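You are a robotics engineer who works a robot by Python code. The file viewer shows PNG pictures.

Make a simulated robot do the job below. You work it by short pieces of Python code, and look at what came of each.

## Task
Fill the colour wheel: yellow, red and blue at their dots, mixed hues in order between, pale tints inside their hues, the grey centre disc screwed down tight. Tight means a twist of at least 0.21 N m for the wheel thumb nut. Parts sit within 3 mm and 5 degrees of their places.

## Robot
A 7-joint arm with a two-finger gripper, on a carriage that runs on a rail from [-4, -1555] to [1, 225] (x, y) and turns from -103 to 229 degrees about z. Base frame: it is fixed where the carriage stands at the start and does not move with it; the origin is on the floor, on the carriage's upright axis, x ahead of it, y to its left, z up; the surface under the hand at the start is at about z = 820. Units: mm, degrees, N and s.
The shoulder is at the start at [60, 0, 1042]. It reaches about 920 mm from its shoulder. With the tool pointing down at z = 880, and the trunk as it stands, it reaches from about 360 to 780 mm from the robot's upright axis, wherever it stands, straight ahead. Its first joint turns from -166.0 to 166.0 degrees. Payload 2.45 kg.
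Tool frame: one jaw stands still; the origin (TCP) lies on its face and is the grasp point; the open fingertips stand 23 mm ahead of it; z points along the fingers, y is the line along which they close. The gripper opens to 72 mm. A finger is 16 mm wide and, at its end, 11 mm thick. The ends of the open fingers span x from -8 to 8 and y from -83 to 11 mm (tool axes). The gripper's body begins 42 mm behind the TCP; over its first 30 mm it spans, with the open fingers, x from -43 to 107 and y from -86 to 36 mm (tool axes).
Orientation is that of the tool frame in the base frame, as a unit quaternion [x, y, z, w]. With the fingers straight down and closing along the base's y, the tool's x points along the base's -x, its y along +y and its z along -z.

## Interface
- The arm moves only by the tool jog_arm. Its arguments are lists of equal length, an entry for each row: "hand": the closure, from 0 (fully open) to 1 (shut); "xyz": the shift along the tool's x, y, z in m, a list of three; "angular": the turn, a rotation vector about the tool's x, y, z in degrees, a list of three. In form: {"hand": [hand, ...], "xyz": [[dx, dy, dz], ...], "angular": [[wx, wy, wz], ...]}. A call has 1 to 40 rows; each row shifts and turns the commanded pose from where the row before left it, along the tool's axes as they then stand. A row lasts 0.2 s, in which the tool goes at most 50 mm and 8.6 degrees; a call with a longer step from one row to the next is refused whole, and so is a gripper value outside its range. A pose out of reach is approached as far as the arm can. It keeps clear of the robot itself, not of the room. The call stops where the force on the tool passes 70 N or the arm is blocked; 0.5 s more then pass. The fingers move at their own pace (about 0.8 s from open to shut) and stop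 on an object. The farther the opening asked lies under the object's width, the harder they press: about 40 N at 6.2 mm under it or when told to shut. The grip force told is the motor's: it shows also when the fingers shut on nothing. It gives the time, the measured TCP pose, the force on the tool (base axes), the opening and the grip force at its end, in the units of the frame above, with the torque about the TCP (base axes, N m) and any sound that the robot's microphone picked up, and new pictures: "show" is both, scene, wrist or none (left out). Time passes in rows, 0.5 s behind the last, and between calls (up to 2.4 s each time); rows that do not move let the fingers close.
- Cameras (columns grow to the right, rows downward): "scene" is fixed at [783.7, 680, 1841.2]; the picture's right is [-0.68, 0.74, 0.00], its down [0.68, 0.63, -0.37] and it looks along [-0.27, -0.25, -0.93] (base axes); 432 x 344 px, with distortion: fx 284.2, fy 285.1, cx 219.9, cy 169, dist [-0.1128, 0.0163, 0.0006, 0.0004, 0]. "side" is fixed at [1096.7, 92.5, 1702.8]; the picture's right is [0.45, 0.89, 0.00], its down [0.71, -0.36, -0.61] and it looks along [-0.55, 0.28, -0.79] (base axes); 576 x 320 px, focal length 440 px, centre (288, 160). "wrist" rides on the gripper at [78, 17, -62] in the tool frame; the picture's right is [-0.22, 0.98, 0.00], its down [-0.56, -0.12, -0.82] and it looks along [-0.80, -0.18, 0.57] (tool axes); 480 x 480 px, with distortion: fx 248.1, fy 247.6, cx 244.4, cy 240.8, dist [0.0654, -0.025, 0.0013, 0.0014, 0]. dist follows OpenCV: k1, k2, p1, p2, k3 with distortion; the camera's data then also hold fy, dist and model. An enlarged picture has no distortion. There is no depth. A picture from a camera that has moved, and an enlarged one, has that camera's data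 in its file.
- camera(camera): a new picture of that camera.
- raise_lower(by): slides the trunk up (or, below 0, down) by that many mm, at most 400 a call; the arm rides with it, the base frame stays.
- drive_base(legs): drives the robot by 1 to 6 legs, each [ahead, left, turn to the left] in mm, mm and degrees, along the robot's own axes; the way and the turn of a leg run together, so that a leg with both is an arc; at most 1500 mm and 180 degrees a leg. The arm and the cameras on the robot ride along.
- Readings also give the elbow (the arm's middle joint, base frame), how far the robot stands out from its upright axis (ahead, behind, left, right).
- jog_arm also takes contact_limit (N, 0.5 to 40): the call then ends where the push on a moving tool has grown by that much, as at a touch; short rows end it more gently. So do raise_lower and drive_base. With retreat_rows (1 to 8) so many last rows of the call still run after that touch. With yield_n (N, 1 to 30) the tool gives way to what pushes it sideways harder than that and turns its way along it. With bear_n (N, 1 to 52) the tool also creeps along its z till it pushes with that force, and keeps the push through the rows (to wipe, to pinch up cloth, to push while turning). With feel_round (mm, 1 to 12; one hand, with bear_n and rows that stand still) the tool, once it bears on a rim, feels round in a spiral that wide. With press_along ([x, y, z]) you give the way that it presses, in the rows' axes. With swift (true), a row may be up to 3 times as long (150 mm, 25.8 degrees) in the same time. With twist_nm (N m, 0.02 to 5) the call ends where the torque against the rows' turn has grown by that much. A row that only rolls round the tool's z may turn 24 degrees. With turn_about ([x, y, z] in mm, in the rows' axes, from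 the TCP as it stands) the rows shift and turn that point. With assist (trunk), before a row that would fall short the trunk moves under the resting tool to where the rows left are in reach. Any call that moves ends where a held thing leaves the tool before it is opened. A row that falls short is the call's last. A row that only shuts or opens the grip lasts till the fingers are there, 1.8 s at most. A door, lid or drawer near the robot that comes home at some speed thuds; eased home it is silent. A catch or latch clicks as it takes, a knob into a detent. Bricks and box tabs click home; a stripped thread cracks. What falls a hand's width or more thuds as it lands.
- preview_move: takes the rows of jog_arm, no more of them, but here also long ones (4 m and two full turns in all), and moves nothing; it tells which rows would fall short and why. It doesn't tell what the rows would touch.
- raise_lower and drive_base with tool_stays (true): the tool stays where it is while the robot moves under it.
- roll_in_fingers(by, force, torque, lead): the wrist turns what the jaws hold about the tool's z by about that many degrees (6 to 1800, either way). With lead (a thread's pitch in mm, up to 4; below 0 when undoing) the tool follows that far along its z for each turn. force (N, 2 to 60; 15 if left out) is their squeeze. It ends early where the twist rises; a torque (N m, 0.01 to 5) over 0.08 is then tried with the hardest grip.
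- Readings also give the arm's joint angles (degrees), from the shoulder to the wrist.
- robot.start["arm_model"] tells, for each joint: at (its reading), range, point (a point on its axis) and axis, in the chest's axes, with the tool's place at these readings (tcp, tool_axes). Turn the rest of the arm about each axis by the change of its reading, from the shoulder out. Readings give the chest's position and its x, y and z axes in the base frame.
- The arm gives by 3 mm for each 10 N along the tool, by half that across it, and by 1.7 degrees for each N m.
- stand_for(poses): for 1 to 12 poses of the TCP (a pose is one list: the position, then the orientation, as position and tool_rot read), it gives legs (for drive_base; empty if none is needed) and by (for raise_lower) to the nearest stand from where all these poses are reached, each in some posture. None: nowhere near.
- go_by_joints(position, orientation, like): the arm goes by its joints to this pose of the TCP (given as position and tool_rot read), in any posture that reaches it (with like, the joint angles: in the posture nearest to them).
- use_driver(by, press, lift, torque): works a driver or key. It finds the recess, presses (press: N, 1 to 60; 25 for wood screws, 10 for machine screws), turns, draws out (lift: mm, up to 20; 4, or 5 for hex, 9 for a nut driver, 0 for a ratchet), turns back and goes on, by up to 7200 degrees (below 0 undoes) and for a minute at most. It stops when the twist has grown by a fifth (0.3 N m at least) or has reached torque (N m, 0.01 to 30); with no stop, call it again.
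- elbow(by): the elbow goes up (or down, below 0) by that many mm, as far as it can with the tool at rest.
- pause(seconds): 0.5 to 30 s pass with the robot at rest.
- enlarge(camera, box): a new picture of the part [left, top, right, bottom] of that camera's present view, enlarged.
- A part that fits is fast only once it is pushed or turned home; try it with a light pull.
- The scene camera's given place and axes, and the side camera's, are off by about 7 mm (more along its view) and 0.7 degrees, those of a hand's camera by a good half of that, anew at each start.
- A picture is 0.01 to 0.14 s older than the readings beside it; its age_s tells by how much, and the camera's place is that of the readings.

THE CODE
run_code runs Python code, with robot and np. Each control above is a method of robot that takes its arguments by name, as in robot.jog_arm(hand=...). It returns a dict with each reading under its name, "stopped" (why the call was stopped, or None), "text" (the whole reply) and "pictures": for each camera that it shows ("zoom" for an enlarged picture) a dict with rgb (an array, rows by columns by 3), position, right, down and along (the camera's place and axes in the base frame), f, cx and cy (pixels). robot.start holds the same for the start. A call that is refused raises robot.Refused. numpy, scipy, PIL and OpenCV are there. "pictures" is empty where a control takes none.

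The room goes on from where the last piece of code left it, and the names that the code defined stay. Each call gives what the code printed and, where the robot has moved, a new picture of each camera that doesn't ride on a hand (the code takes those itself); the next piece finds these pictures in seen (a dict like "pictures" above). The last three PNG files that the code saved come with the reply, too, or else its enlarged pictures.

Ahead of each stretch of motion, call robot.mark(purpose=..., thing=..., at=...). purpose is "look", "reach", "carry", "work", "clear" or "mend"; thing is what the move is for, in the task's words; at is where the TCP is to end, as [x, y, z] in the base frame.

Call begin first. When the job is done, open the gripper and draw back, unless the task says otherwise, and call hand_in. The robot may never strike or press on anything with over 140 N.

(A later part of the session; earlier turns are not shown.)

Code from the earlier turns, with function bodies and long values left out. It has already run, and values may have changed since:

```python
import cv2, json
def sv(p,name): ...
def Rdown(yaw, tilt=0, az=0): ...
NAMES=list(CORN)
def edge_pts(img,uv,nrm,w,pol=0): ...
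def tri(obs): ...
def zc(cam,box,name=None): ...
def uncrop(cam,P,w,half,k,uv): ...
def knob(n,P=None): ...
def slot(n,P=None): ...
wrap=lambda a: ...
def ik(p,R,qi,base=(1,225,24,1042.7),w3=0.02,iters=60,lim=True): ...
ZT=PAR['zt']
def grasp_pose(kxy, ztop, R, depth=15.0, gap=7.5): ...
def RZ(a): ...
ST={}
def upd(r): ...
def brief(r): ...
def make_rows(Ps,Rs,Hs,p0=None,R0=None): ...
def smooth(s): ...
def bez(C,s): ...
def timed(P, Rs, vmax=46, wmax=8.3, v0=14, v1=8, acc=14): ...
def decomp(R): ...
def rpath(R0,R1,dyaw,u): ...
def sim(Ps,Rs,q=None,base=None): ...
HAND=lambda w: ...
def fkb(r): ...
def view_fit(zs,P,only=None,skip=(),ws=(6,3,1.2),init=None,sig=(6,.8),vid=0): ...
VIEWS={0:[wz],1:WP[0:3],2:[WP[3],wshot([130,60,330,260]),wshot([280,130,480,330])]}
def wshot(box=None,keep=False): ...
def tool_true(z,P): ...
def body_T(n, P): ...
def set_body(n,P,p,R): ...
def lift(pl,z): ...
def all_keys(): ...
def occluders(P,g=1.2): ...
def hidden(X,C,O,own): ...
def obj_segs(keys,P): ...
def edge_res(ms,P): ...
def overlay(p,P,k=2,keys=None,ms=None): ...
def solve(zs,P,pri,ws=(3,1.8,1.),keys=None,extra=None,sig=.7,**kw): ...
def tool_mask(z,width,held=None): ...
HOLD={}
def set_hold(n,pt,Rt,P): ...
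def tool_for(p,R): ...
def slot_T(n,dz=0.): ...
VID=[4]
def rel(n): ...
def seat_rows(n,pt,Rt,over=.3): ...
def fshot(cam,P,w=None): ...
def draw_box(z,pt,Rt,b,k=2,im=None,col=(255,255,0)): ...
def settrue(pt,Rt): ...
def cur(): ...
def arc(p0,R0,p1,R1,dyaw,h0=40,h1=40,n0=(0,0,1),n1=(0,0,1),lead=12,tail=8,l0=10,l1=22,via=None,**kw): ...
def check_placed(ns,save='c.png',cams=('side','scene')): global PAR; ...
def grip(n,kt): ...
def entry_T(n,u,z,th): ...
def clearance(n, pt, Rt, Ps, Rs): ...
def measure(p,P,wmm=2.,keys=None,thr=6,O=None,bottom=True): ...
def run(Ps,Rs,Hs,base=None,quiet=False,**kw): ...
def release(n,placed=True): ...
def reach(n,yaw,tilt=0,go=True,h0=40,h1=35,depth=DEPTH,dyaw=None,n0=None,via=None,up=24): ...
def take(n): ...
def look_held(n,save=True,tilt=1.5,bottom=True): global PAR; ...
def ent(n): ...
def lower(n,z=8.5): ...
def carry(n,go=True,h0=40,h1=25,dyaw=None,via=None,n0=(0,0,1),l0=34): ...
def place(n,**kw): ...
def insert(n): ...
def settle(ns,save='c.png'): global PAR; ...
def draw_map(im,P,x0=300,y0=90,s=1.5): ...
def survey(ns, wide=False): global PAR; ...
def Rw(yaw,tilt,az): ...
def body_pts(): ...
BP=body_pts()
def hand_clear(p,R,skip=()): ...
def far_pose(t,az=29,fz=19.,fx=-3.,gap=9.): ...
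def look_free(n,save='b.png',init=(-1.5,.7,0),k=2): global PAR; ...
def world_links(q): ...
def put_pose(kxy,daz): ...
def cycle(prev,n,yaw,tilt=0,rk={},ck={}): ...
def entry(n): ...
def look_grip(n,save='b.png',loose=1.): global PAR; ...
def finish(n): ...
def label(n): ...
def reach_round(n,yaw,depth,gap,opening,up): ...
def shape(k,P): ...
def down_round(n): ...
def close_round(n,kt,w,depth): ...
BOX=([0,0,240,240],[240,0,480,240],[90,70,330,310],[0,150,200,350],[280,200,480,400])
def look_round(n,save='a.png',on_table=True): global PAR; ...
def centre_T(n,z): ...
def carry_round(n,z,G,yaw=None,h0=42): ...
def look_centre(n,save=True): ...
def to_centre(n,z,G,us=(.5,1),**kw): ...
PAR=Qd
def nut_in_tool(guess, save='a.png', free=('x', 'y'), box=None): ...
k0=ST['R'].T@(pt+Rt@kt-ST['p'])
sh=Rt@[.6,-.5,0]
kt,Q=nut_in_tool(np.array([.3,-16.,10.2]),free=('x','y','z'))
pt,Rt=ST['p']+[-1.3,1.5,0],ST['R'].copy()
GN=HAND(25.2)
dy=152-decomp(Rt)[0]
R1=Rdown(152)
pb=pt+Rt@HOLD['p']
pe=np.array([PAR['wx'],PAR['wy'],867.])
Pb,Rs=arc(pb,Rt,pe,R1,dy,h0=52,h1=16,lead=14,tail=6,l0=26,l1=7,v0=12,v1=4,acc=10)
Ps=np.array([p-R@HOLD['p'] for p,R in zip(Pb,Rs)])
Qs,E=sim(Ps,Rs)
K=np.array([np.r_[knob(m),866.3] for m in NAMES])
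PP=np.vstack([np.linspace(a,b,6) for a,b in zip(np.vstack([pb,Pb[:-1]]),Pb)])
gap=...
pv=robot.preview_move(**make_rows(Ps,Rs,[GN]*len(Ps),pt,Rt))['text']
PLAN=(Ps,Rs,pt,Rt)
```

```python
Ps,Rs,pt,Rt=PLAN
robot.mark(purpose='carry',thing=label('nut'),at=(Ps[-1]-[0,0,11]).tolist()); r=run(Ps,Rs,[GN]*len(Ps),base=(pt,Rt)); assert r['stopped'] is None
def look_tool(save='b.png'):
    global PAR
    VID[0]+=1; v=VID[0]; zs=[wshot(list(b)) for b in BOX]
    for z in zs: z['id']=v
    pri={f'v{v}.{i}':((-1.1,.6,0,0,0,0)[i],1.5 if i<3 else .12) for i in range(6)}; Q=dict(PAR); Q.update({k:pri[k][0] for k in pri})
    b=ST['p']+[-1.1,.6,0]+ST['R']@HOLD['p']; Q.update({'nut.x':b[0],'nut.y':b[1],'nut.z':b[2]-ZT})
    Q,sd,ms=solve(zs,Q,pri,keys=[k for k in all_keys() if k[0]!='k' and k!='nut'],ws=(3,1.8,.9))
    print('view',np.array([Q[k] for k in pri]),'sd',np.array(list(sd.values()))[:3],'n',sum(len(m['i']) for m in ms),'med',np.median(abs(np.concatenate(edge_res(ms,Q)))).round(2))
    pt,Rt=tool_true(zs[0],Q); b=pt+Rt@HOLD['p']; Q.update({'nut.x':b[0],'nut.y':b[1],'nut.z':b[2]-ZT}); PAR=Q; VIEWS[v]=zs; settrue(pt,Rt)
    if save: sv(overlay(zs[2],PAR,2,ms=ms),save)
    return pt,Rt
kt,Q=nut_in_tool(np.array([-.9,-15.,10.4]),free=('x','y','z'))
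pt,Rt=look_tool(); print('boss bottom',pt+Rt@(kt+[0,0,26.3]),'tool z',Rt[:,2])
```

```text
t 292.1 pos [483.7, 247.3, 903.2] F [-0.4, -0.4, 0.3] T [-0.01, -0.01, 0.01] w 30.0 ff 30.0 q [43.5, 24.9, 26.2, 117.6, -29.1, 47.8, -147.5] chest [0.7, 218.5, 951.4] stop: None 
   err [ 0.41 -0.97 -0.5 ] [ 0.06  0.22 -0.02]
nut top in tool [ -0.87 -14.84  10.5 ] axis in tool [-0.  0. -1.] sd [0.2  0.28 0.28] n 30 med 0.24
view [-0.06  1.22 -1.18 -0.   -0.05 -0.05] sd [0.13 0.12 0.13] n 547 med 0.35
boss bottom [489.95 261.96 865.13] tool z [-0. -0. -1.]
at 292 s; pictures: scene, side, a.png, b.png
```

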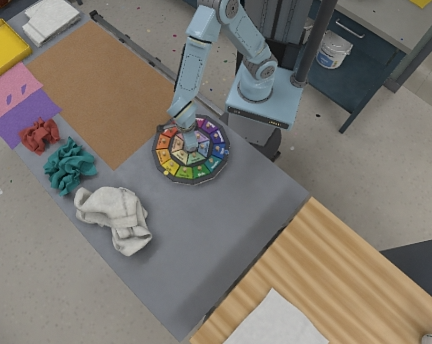

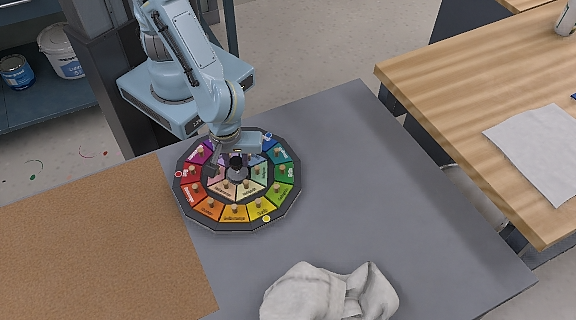

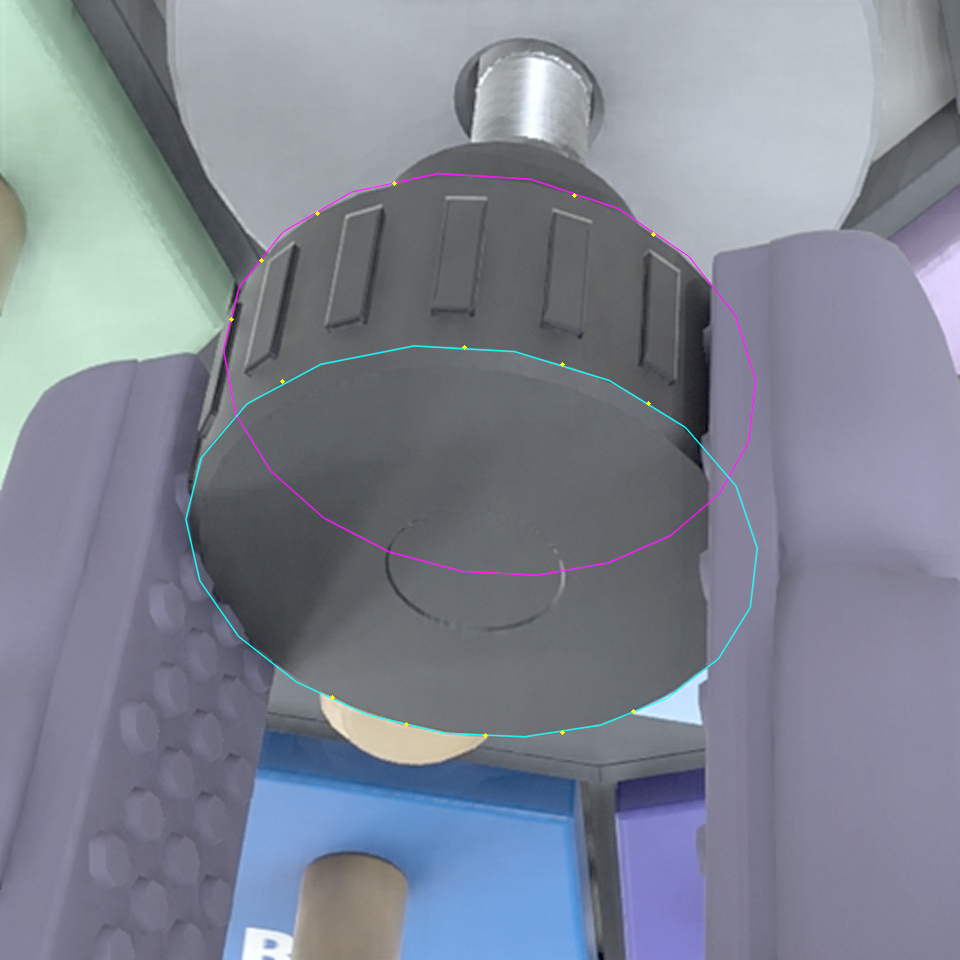

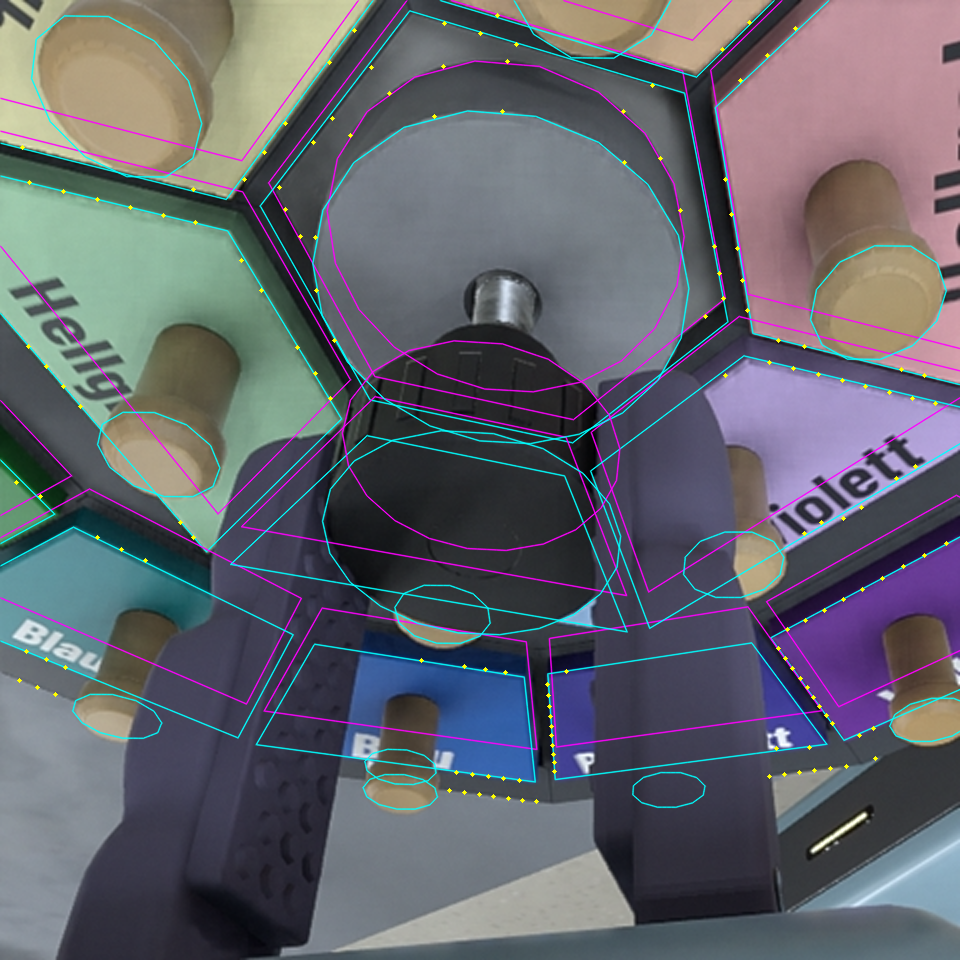

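```python
HOLD['p']=np.array([-1.0,-14.85,36.8]); STUD=np.array([489.5,262.1])
pt,Rt=cur(); R1=Rdown(decomp(Rt)[0]); p1=np.r_[STUD,860.3]-R1@HOLD['p']; print(p1-pt)
r=run([np.r_[p1[:2],(pt[2]+p1[2])/2-.5],p1],[R1]*2,[GN]*2,base=(pt,Rt),contact_limit=4)
pt,Rt=look_tool(); print('boss bottom',pt+Rt@HOLD['p'],'tool z',(Rt[:,2]*57.3).round(2))
z=fshot('side',np.r_[STUD,865],48); im=overlay(z,PAR,2,keys=['nut','disc','stud']); sv((255*(im/255.)**.6).astype(np.uint8),'c.png')
```

```text
[-0.35 -0.03 -4.87]
t 292.8 pos [484.1, 247.9, 897.6] F [-0.6, -0.7, -0.6] T [0.0, 0.02, -0.01] w 30.0 ff 30.2 q [43.3, 25.3, 26.0, 117.9, -29.2, 47.1, -147.0] chest [0.8, 218.5, 951.4] stop: None 
   err [ 0.71 -0.63  0.5 ] [0.06 0.22 0.07]
view [-0.32  0.52  0.49 -0.07 -0.06 -0.08] sd [0.13 0.12 0.13] n 527 med 0.33
boss bottom [490.02 261.9  861.13] tool z [ -0.05  -0.14 -57.3 ]
at 293 s; pictures: scene, side, b.png, c.png
```

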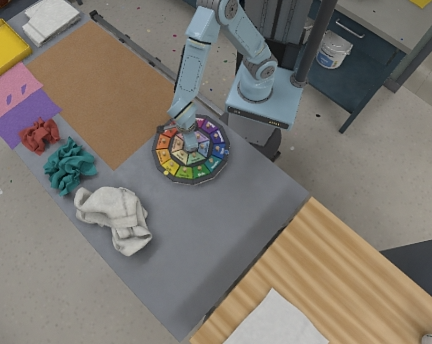

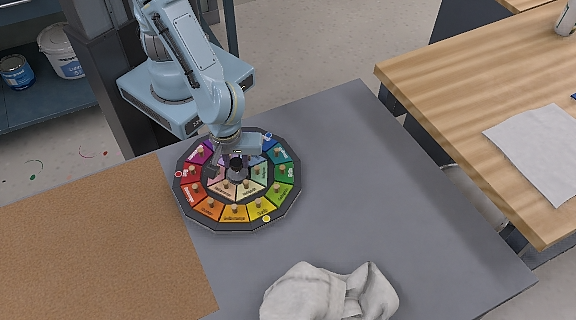

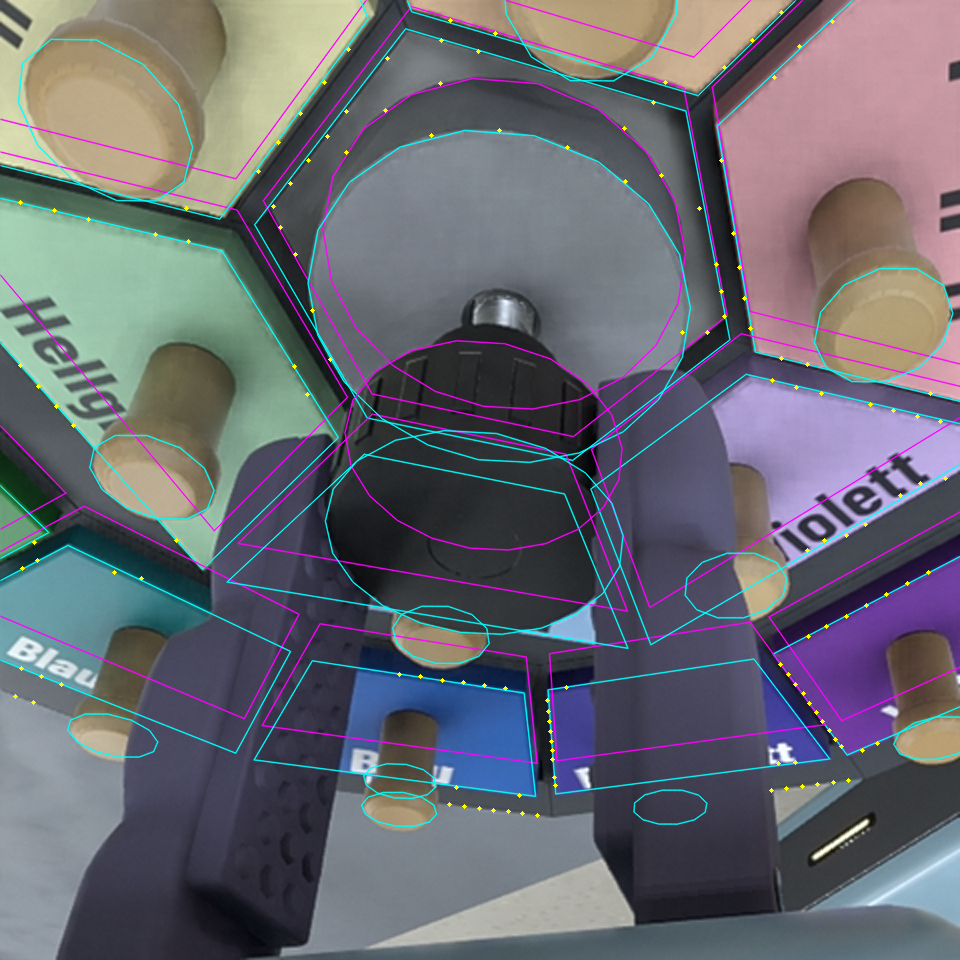

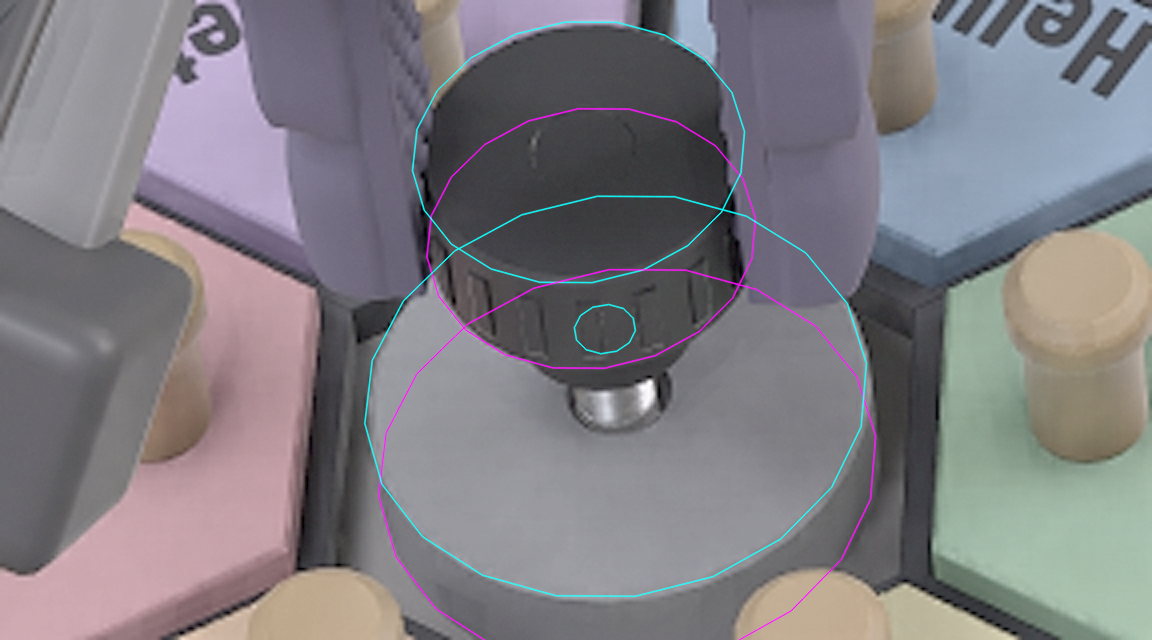

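```python
pt,Rt=cur(); R1=Rdown(decomp(Rt)[0]); p1=np.r_[STUD,853.]-R1@HOLD['p']; print(p1-pt)
Ps=[np.r_[p1[:2],z] for z in np.linspace(pt[2]-2,p1[2],6)]
r=run(Ps,[R1]*len(Ps),[GN]*len(Ps),base=(pt,Rt),contact_limit=4); print(r['text'])
kt,Q=nut_in_tool(np.array([-.9,-15.,10.4]),free=('x','y','z'))
pt,Rt=look_tool(None); print('boss bottom',pt+Rt@HOLD['p'],'tool z',(Rt[:,2]*57.3).round(2))
z=fshot('side',np.r_[STUD,865],48); im=overlay(z,PAR,2,keys=['nut']); sv((255*(im/255.)**.6).astype(np.uint8),'c.png')
```

```text
[-0.55  0.11 -8.16]
t 294.8 pos [483.9, 246.8, 890.6] F [0.0, 0.3, -0.7] T [0.01, 0.0, 0.01] w 29.6 ff 23.5 q [43.4, 25.9, 25.9, 118.6, -29.0, 45.1, -146.3] chest [0.8, 218.6, 951.4] stop: stopped in row 6: the force on the tool changed by as much as was asked; the commanded pose now lies on the row's line, as far along as the tool got 
   err [ 0.53 -1.74  0.8 ] [ 0.44 -0.11  0.05]
time_s: 294.8
position: [483.9, 246.8, 890.6]
tool_rot: [0.97, -0.243, 0.0, -0.004]
contact_force: [0.0, 0.3, -0.7]
torque: [0.01, 0.0, 0.01]
width: 29.6
finger_force: 23.5
joint angles: [43.4, 25.9, 25.9, 118.6, -29.0, 45.1, -146.3]
elbow: [259.1, 187.6, 1302.5]
joints allow a turn about the tool's z of: [360.0, -50.0]
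trunk travel left (down, up): [-434.0, 156.0]
robot x, y, heading: [3.3, 218.7, 23.8]
stands out: [529.0, 912.0, 248.0, 1863.0]
chest position: [0.8, 218.6, 951.4]
chest axes: [[0.9161, 0.401, 0.0], [-0.401, 0.9161, 0.0], [0.0, 0.0, 1.0]]
stopped in row 6: the force on the tool changed by as much as was asked; the commanded pose now lies on the row's line, as far along as the tool got
nut top in tool [ -0.86 -14.74  10.56] axis in tool [-0.   -0.01 -1.  ] sd [0.2  0.29 0.29] n 28 med 0.25
view [-0.84  1.38 -0.3  -0.05 -0.05 -0.01] sd [0.11 0.12 0.12] n 487 med 0.36
boss bottom [489.44 261.83 853.48] tool z [  0.31   0.19 -57.3 ]
at 295 s; pictures: scene, side, a.png, c.png
```

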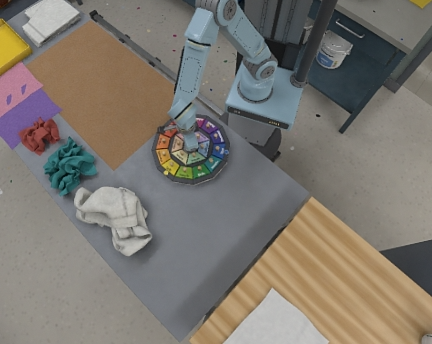

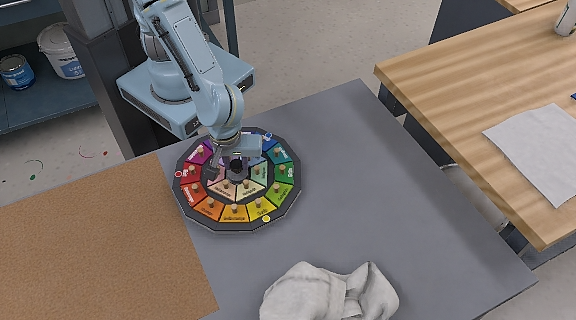

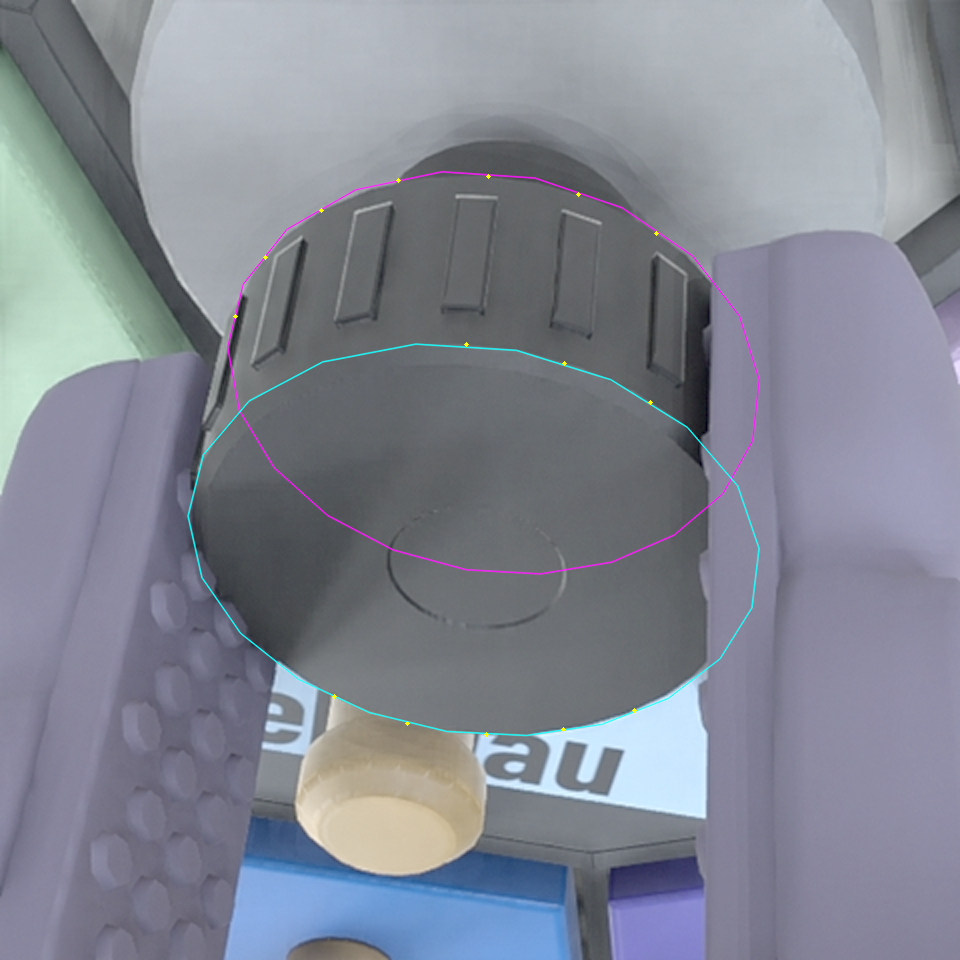

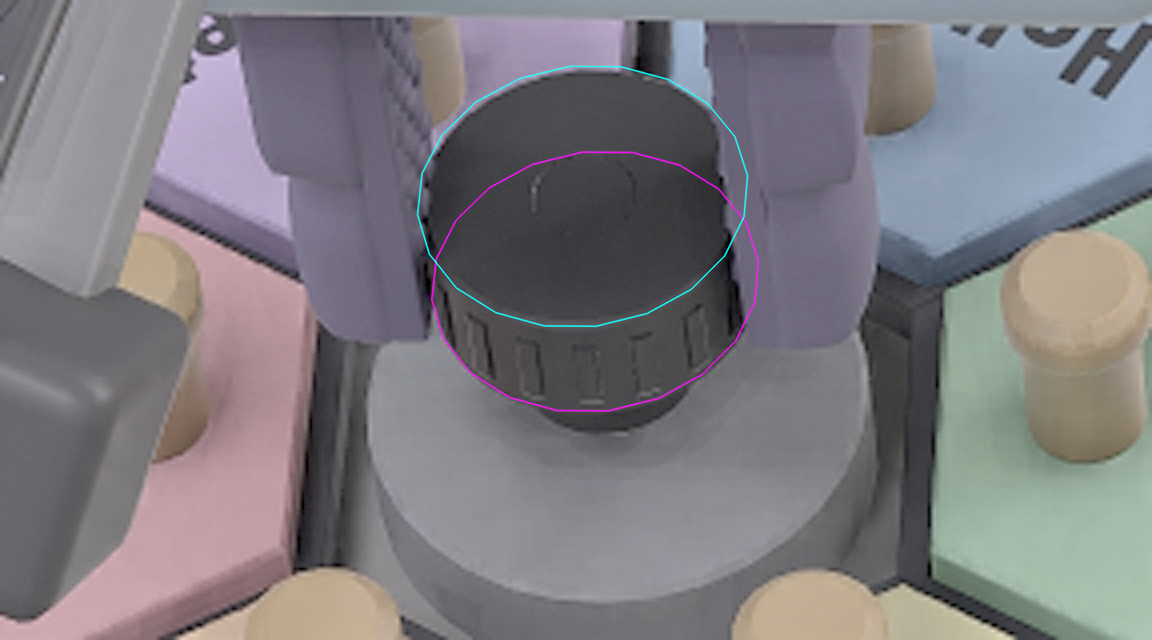

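```python
z_before=(cur()[0]+cur()[1]@HOLD['p'])[2]
robot.mark(purpose='work',thing=label('nut'),at=(np.r_[STUD,889.5]-Rdown(152-290)@[-.9,-14.8,0]).tolist())
def turn(angs,h,about,lead=1.25,**kw):
    rows=dict(hand=[h]*len(angs),xyz=[[0,0,lead*a/360/1000] for a in angs],angular=[[0,0,float(a)] for a in angs])
    r=upd(robot.jog_arm(**rows,turn_about=list(map(float,about)),**kw)); print(r['text']); return r
angs=[6,12]+[16]*16+[10,6]; print(sum(angs))
try:
    r=turn(angs,GN,[-.9,-14.8,20],bear_n=4,twist_nm=.15)
except robot.Refused as e:
    print('refused',e)
kt,Q=nut_in_tool(np.array([-.9,-15.,10.4]),free=('x','y','z'))
pt,Rt=look_tool('b.png'); print('boss bottom',pt+Rt@(kt+[0,0,26.3]),'was',z_before,'tool z',(Rt[:,2]*57.3).round(2),'yaw',decomp(Rt)[0])
```

```text
290
refused row 2 steps farther than a row can; nothing moved
nut top in tool [ -0.88 -14.76  10.58] axis in tool [-0.   -0.01 -1.  ] sd [0.2  0.28 0.28] n 30 med 0.28
view [-0.82  1.38 -0.34 -0.05 -0.05 -0.02] sd [0.12 0.12 0.12] n 486 med 0.38
boss bottom [489.52 261.71 853.37] was 853.4803386110697 tool z [  0.3   0.2 -57.3] yaw 151.89918746784468
at 295 s; pictures: scene, side, a.png, b.png
```

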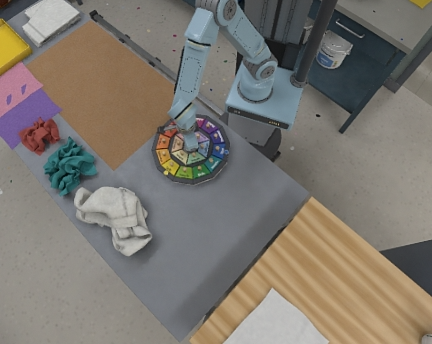

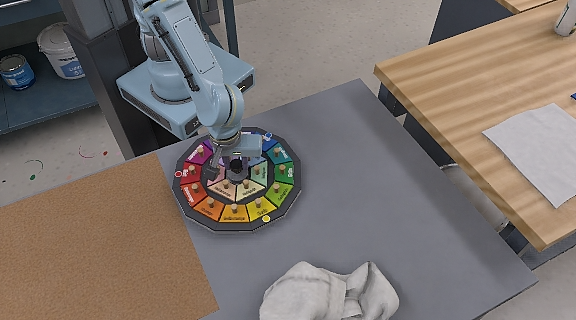

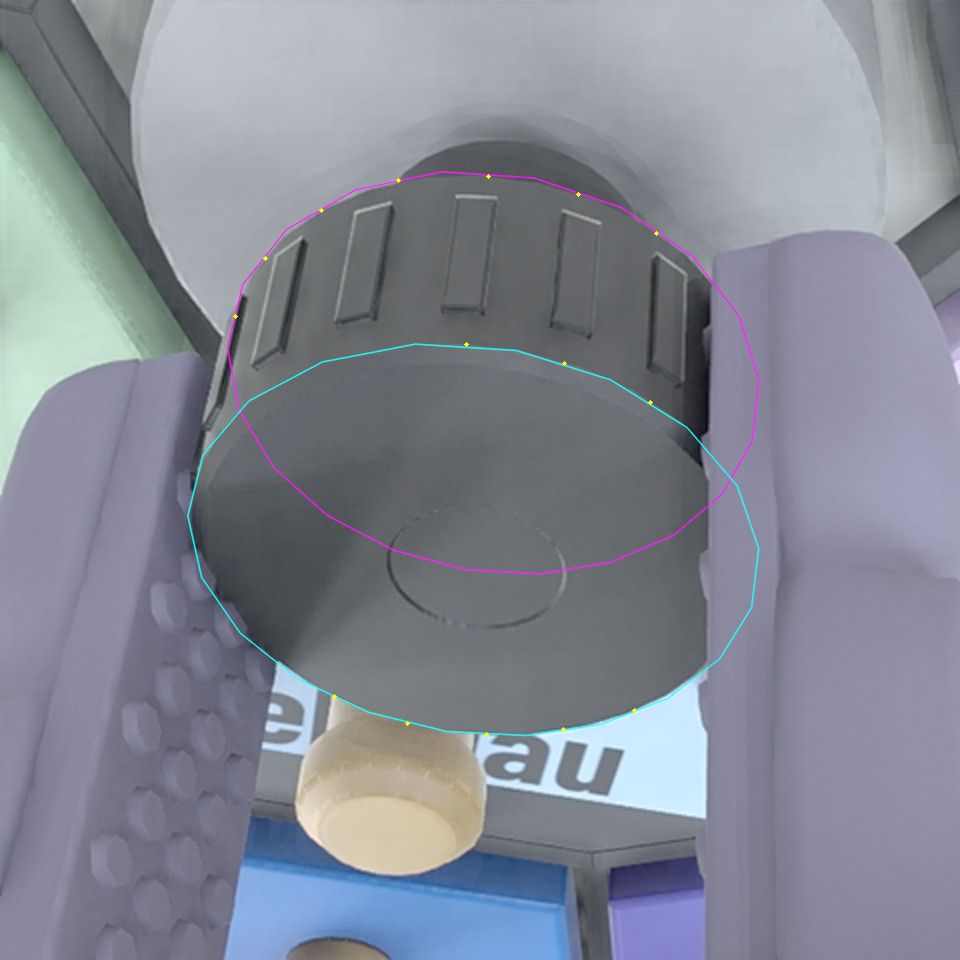

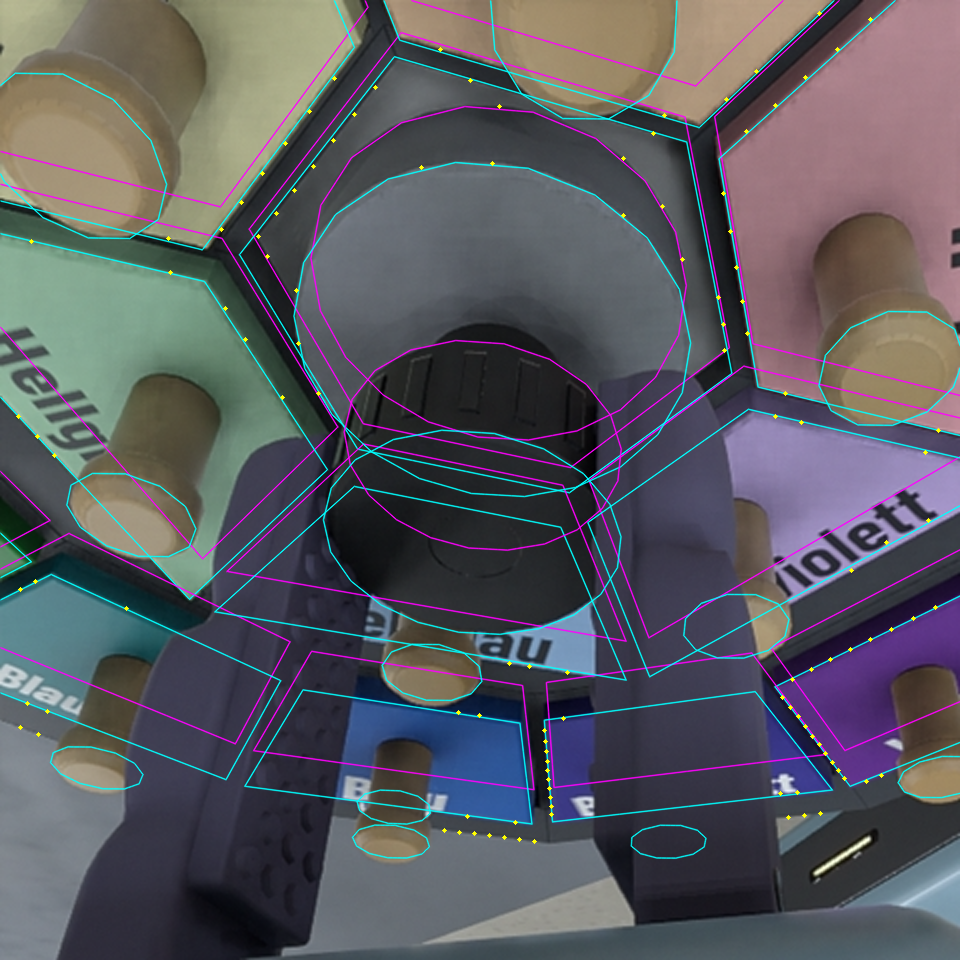

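```python
angs=[5]+[8.5]*32+[5]; print(sum(angs))
r=turn(angs,GN,[-.8,-14.8,20],bear_n=4,twist_nm=.15)
kt,Q=nut_in_tool(np.array([-.9,-15.,10.4]),free=('x','y','z'))
pt,Rt=look_tool('b.png'); print('boss bottom',pt+Rt@(kt+[0,0,26.3]),'was',z_before,'tool z',(Rt[:,2]*57.3).round(2),'yaw',decomp(Rt)[0])
```

```text
282.0
time_s: 302.1
position: [501.7, 252.0, 889.8]
tool_rot: [0.907, 0.421, 0.004, -0.002]
contact_force: [1.1, 2.1, 3.8]
torque: [0.03, 0.04, 0.02]
width: 29.1
finger_force: 23.5
joint angles: [-13.3, 34.3, -48.4, 115.2, 22.0, 54.0, 83.1]
elbow: [273.1, 368.4, 1272.7]
joints allow a turn about the tool's z of: [180.0, -330.0]
trunk travel left (down, up): [-434.0, 156.0]
robot x, y, heading: [3.3, 218.7, 23.8]
stands out: [578.0, 912.0, 248.0, 1863.0]
chest position: [0.8, 218.6, 951.4]
chest axes: [[0.9161, 0.401, 0.0], [-0.401, 0.9161, -0.0001], [0.0, 0.0001, 1.0]]
nut top in tool [ -1.54 -14.38  10.31] axis in tool [ 0.01 -0.   -1.  ] sd [0.36 0.18 0.32] n 26 med 0.29
view [-0.26  1.99 -1.05 -0.13 -0.04 -0.01] sd [0.12 0.15 0.16] n 545 med 0.49
boss bottom [489.76 262.22 852.17] was 853.4803386110697 tool z [  0.38   0.39 -57.3 ] yaw -130.25009585208403
at 302 s; pictures: scene, side, a.png, b.png
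```

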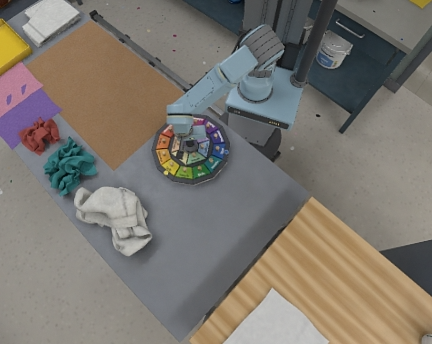

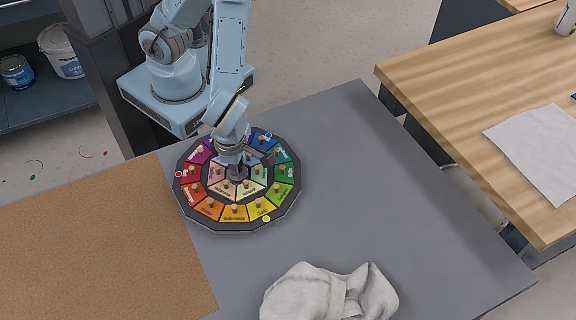

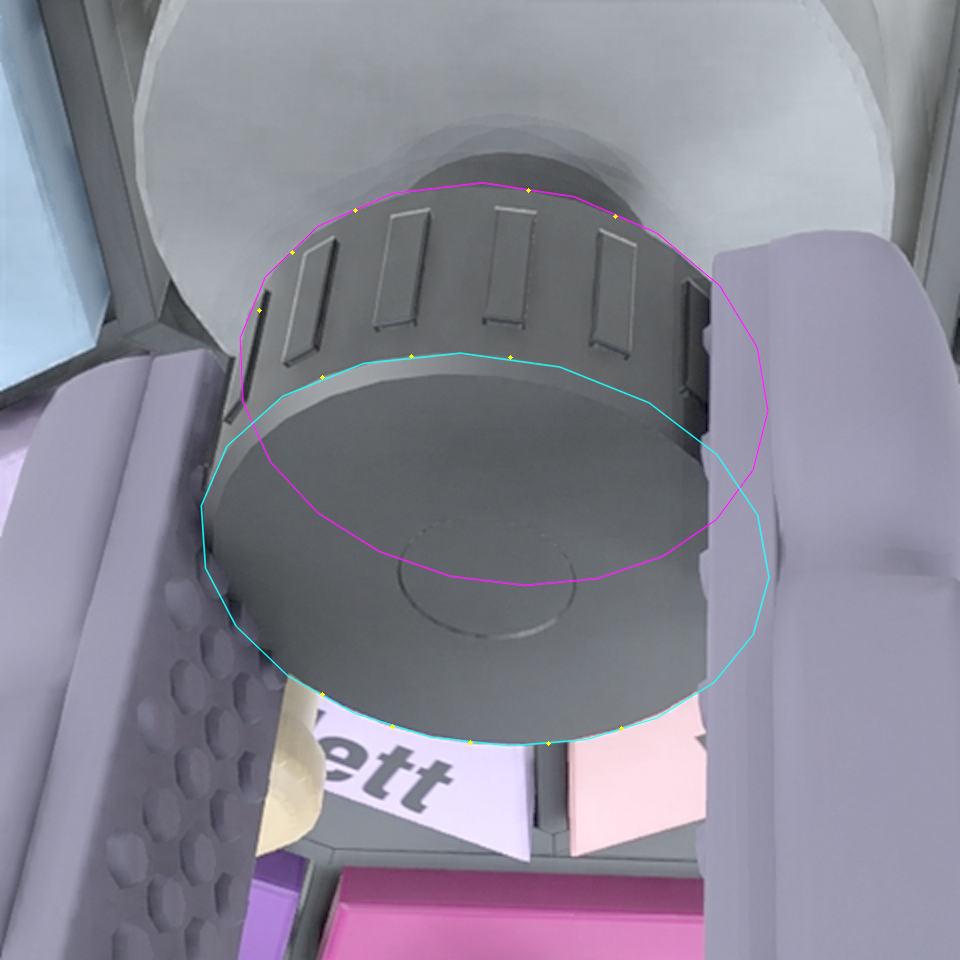

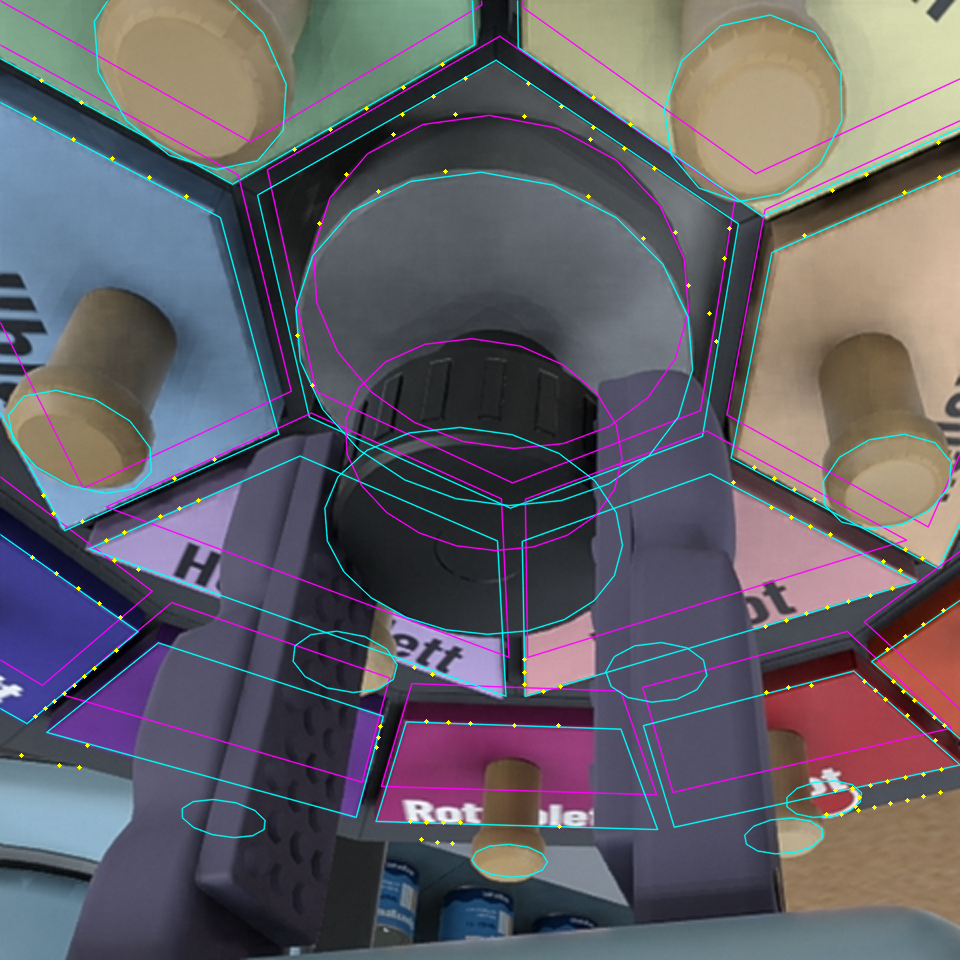

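```python
robot.mark(purpose='work',thing=label('nut'),at=[ST['p'][0],ST['p'][1],884.])
r=upd(robot.roll_in_fingers(by=360,force=15,lead=1.25)); print(r['text'])
w=r['width']; 
kt,Q=nut_in_tool(ST['R'].T@(np.r_[STUD+[.6,-1.4],851+26.3+.6]-ST['p']),free=('x','y','z')); HOLD['p']=kt+[0,0,26.3]
pt,Rt=look_tool('b.png'); print('boss bottom',pt+Rt@(kt+[0,0,26.3]),'tool z',(Rt[:,2]*57.3).round(2),'yaw',decomp(Rt)[0])
```

```text
time_s: 356.9
position: [480.6, 273.5, 883.0]
tool_rot: [-0.354, 0.935, 0.002, 0.001]
contact_force: [-0.7, -0.1, -0.3]
mean force: [-0.07, 0.12, -0.07]
torque: [-0.05, 0.0, -0.02]
width: 0.1
finger_force: 28.8
joint angles: [4.5, 25.3, -18.8, 119.1, 2.1, 43.6, -61.4]
elbow: [256.0, 298.8, 1300.2]
trunk travel left (down, up): [-431.0, 159.0]
robot x, y, heading: [3.3, 218.7, 23.8]
stands out: [526.0, 912.0, 248.0, 1863.0]
chest position: [1.2, 217.3, 948.6]
chest axes: [[0.9161, 0.4011, 0.0], [-0.4011, 0.9161, 0.0], [0.0, 0.0, 1.0]]
fingers rolled: 189.0
strokes: 4
stopped: the grip shut on nothing
nut top in tool [  3.35 -17.34   4.93] axis in tool [-0.  0. -1.] sd [0.6  0.12 0.57] n 12 med 0.47
view [-0.44 -0.57  0.47 -0.09 -0.03  0.07] sd [0.18 0.21 0.23] n 153 med 0.85
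boss bottom [489.18 257.83 852.17] tool z [  0.04   0.19 -57.3 ] yaw 41.61479886047124
at 357 s; pictures: scene, side, a.png, b.png
```

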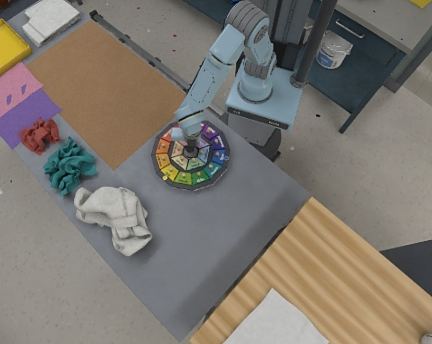

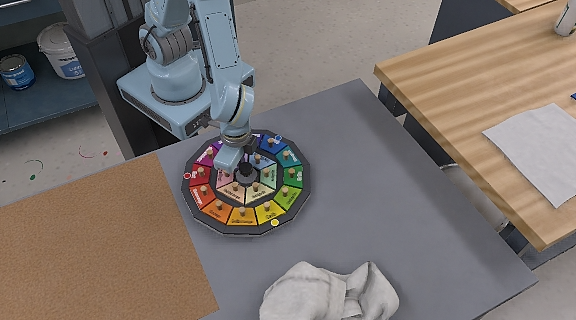

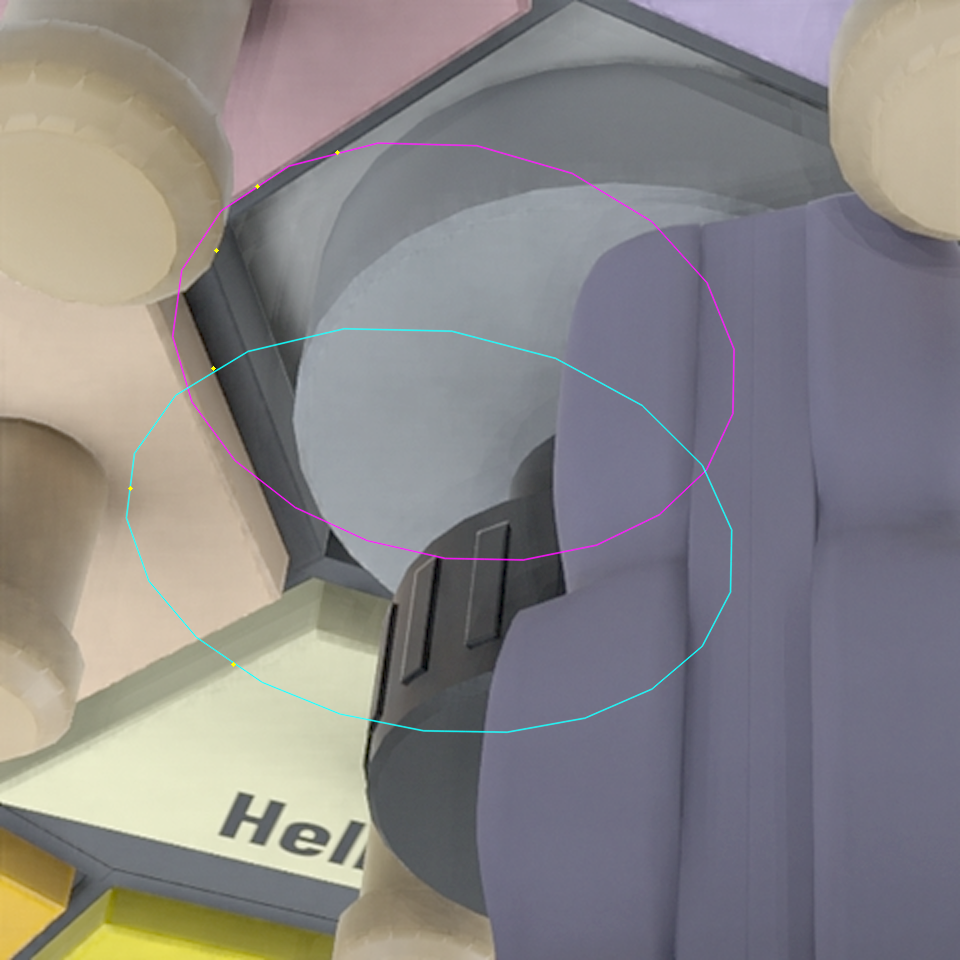

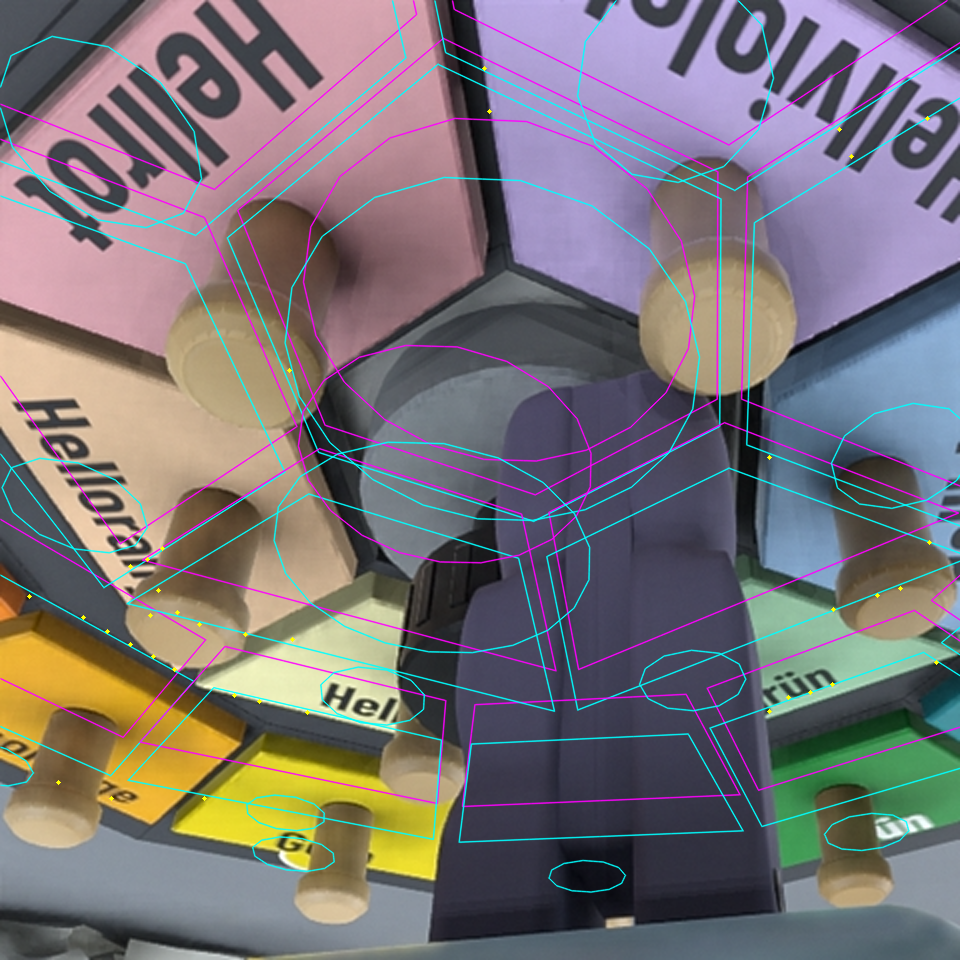

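```python
PAR_OLD=dict(PAR)
za=fshot('side',np.r_[500,280,845],150); zb=fshot('scene',np.r_[500,280,845],100)
sv(overlay(za,PAR,2,keys=['frame','dot0','dot1','dot2','disc']),'a.png'); sv(overlay(zb,PAR,2,keys=['frame','dot0','dot1','dot2','disc']),'b.png')
z1=wshot(); sv(cv2.resize(z1['rgb'],None,fx=2,fy=2,interpolation=cv2.INTER_CUBIC),'c.png')
```

```text
at 357 s; pictures: a.png, b.png, c.png
```

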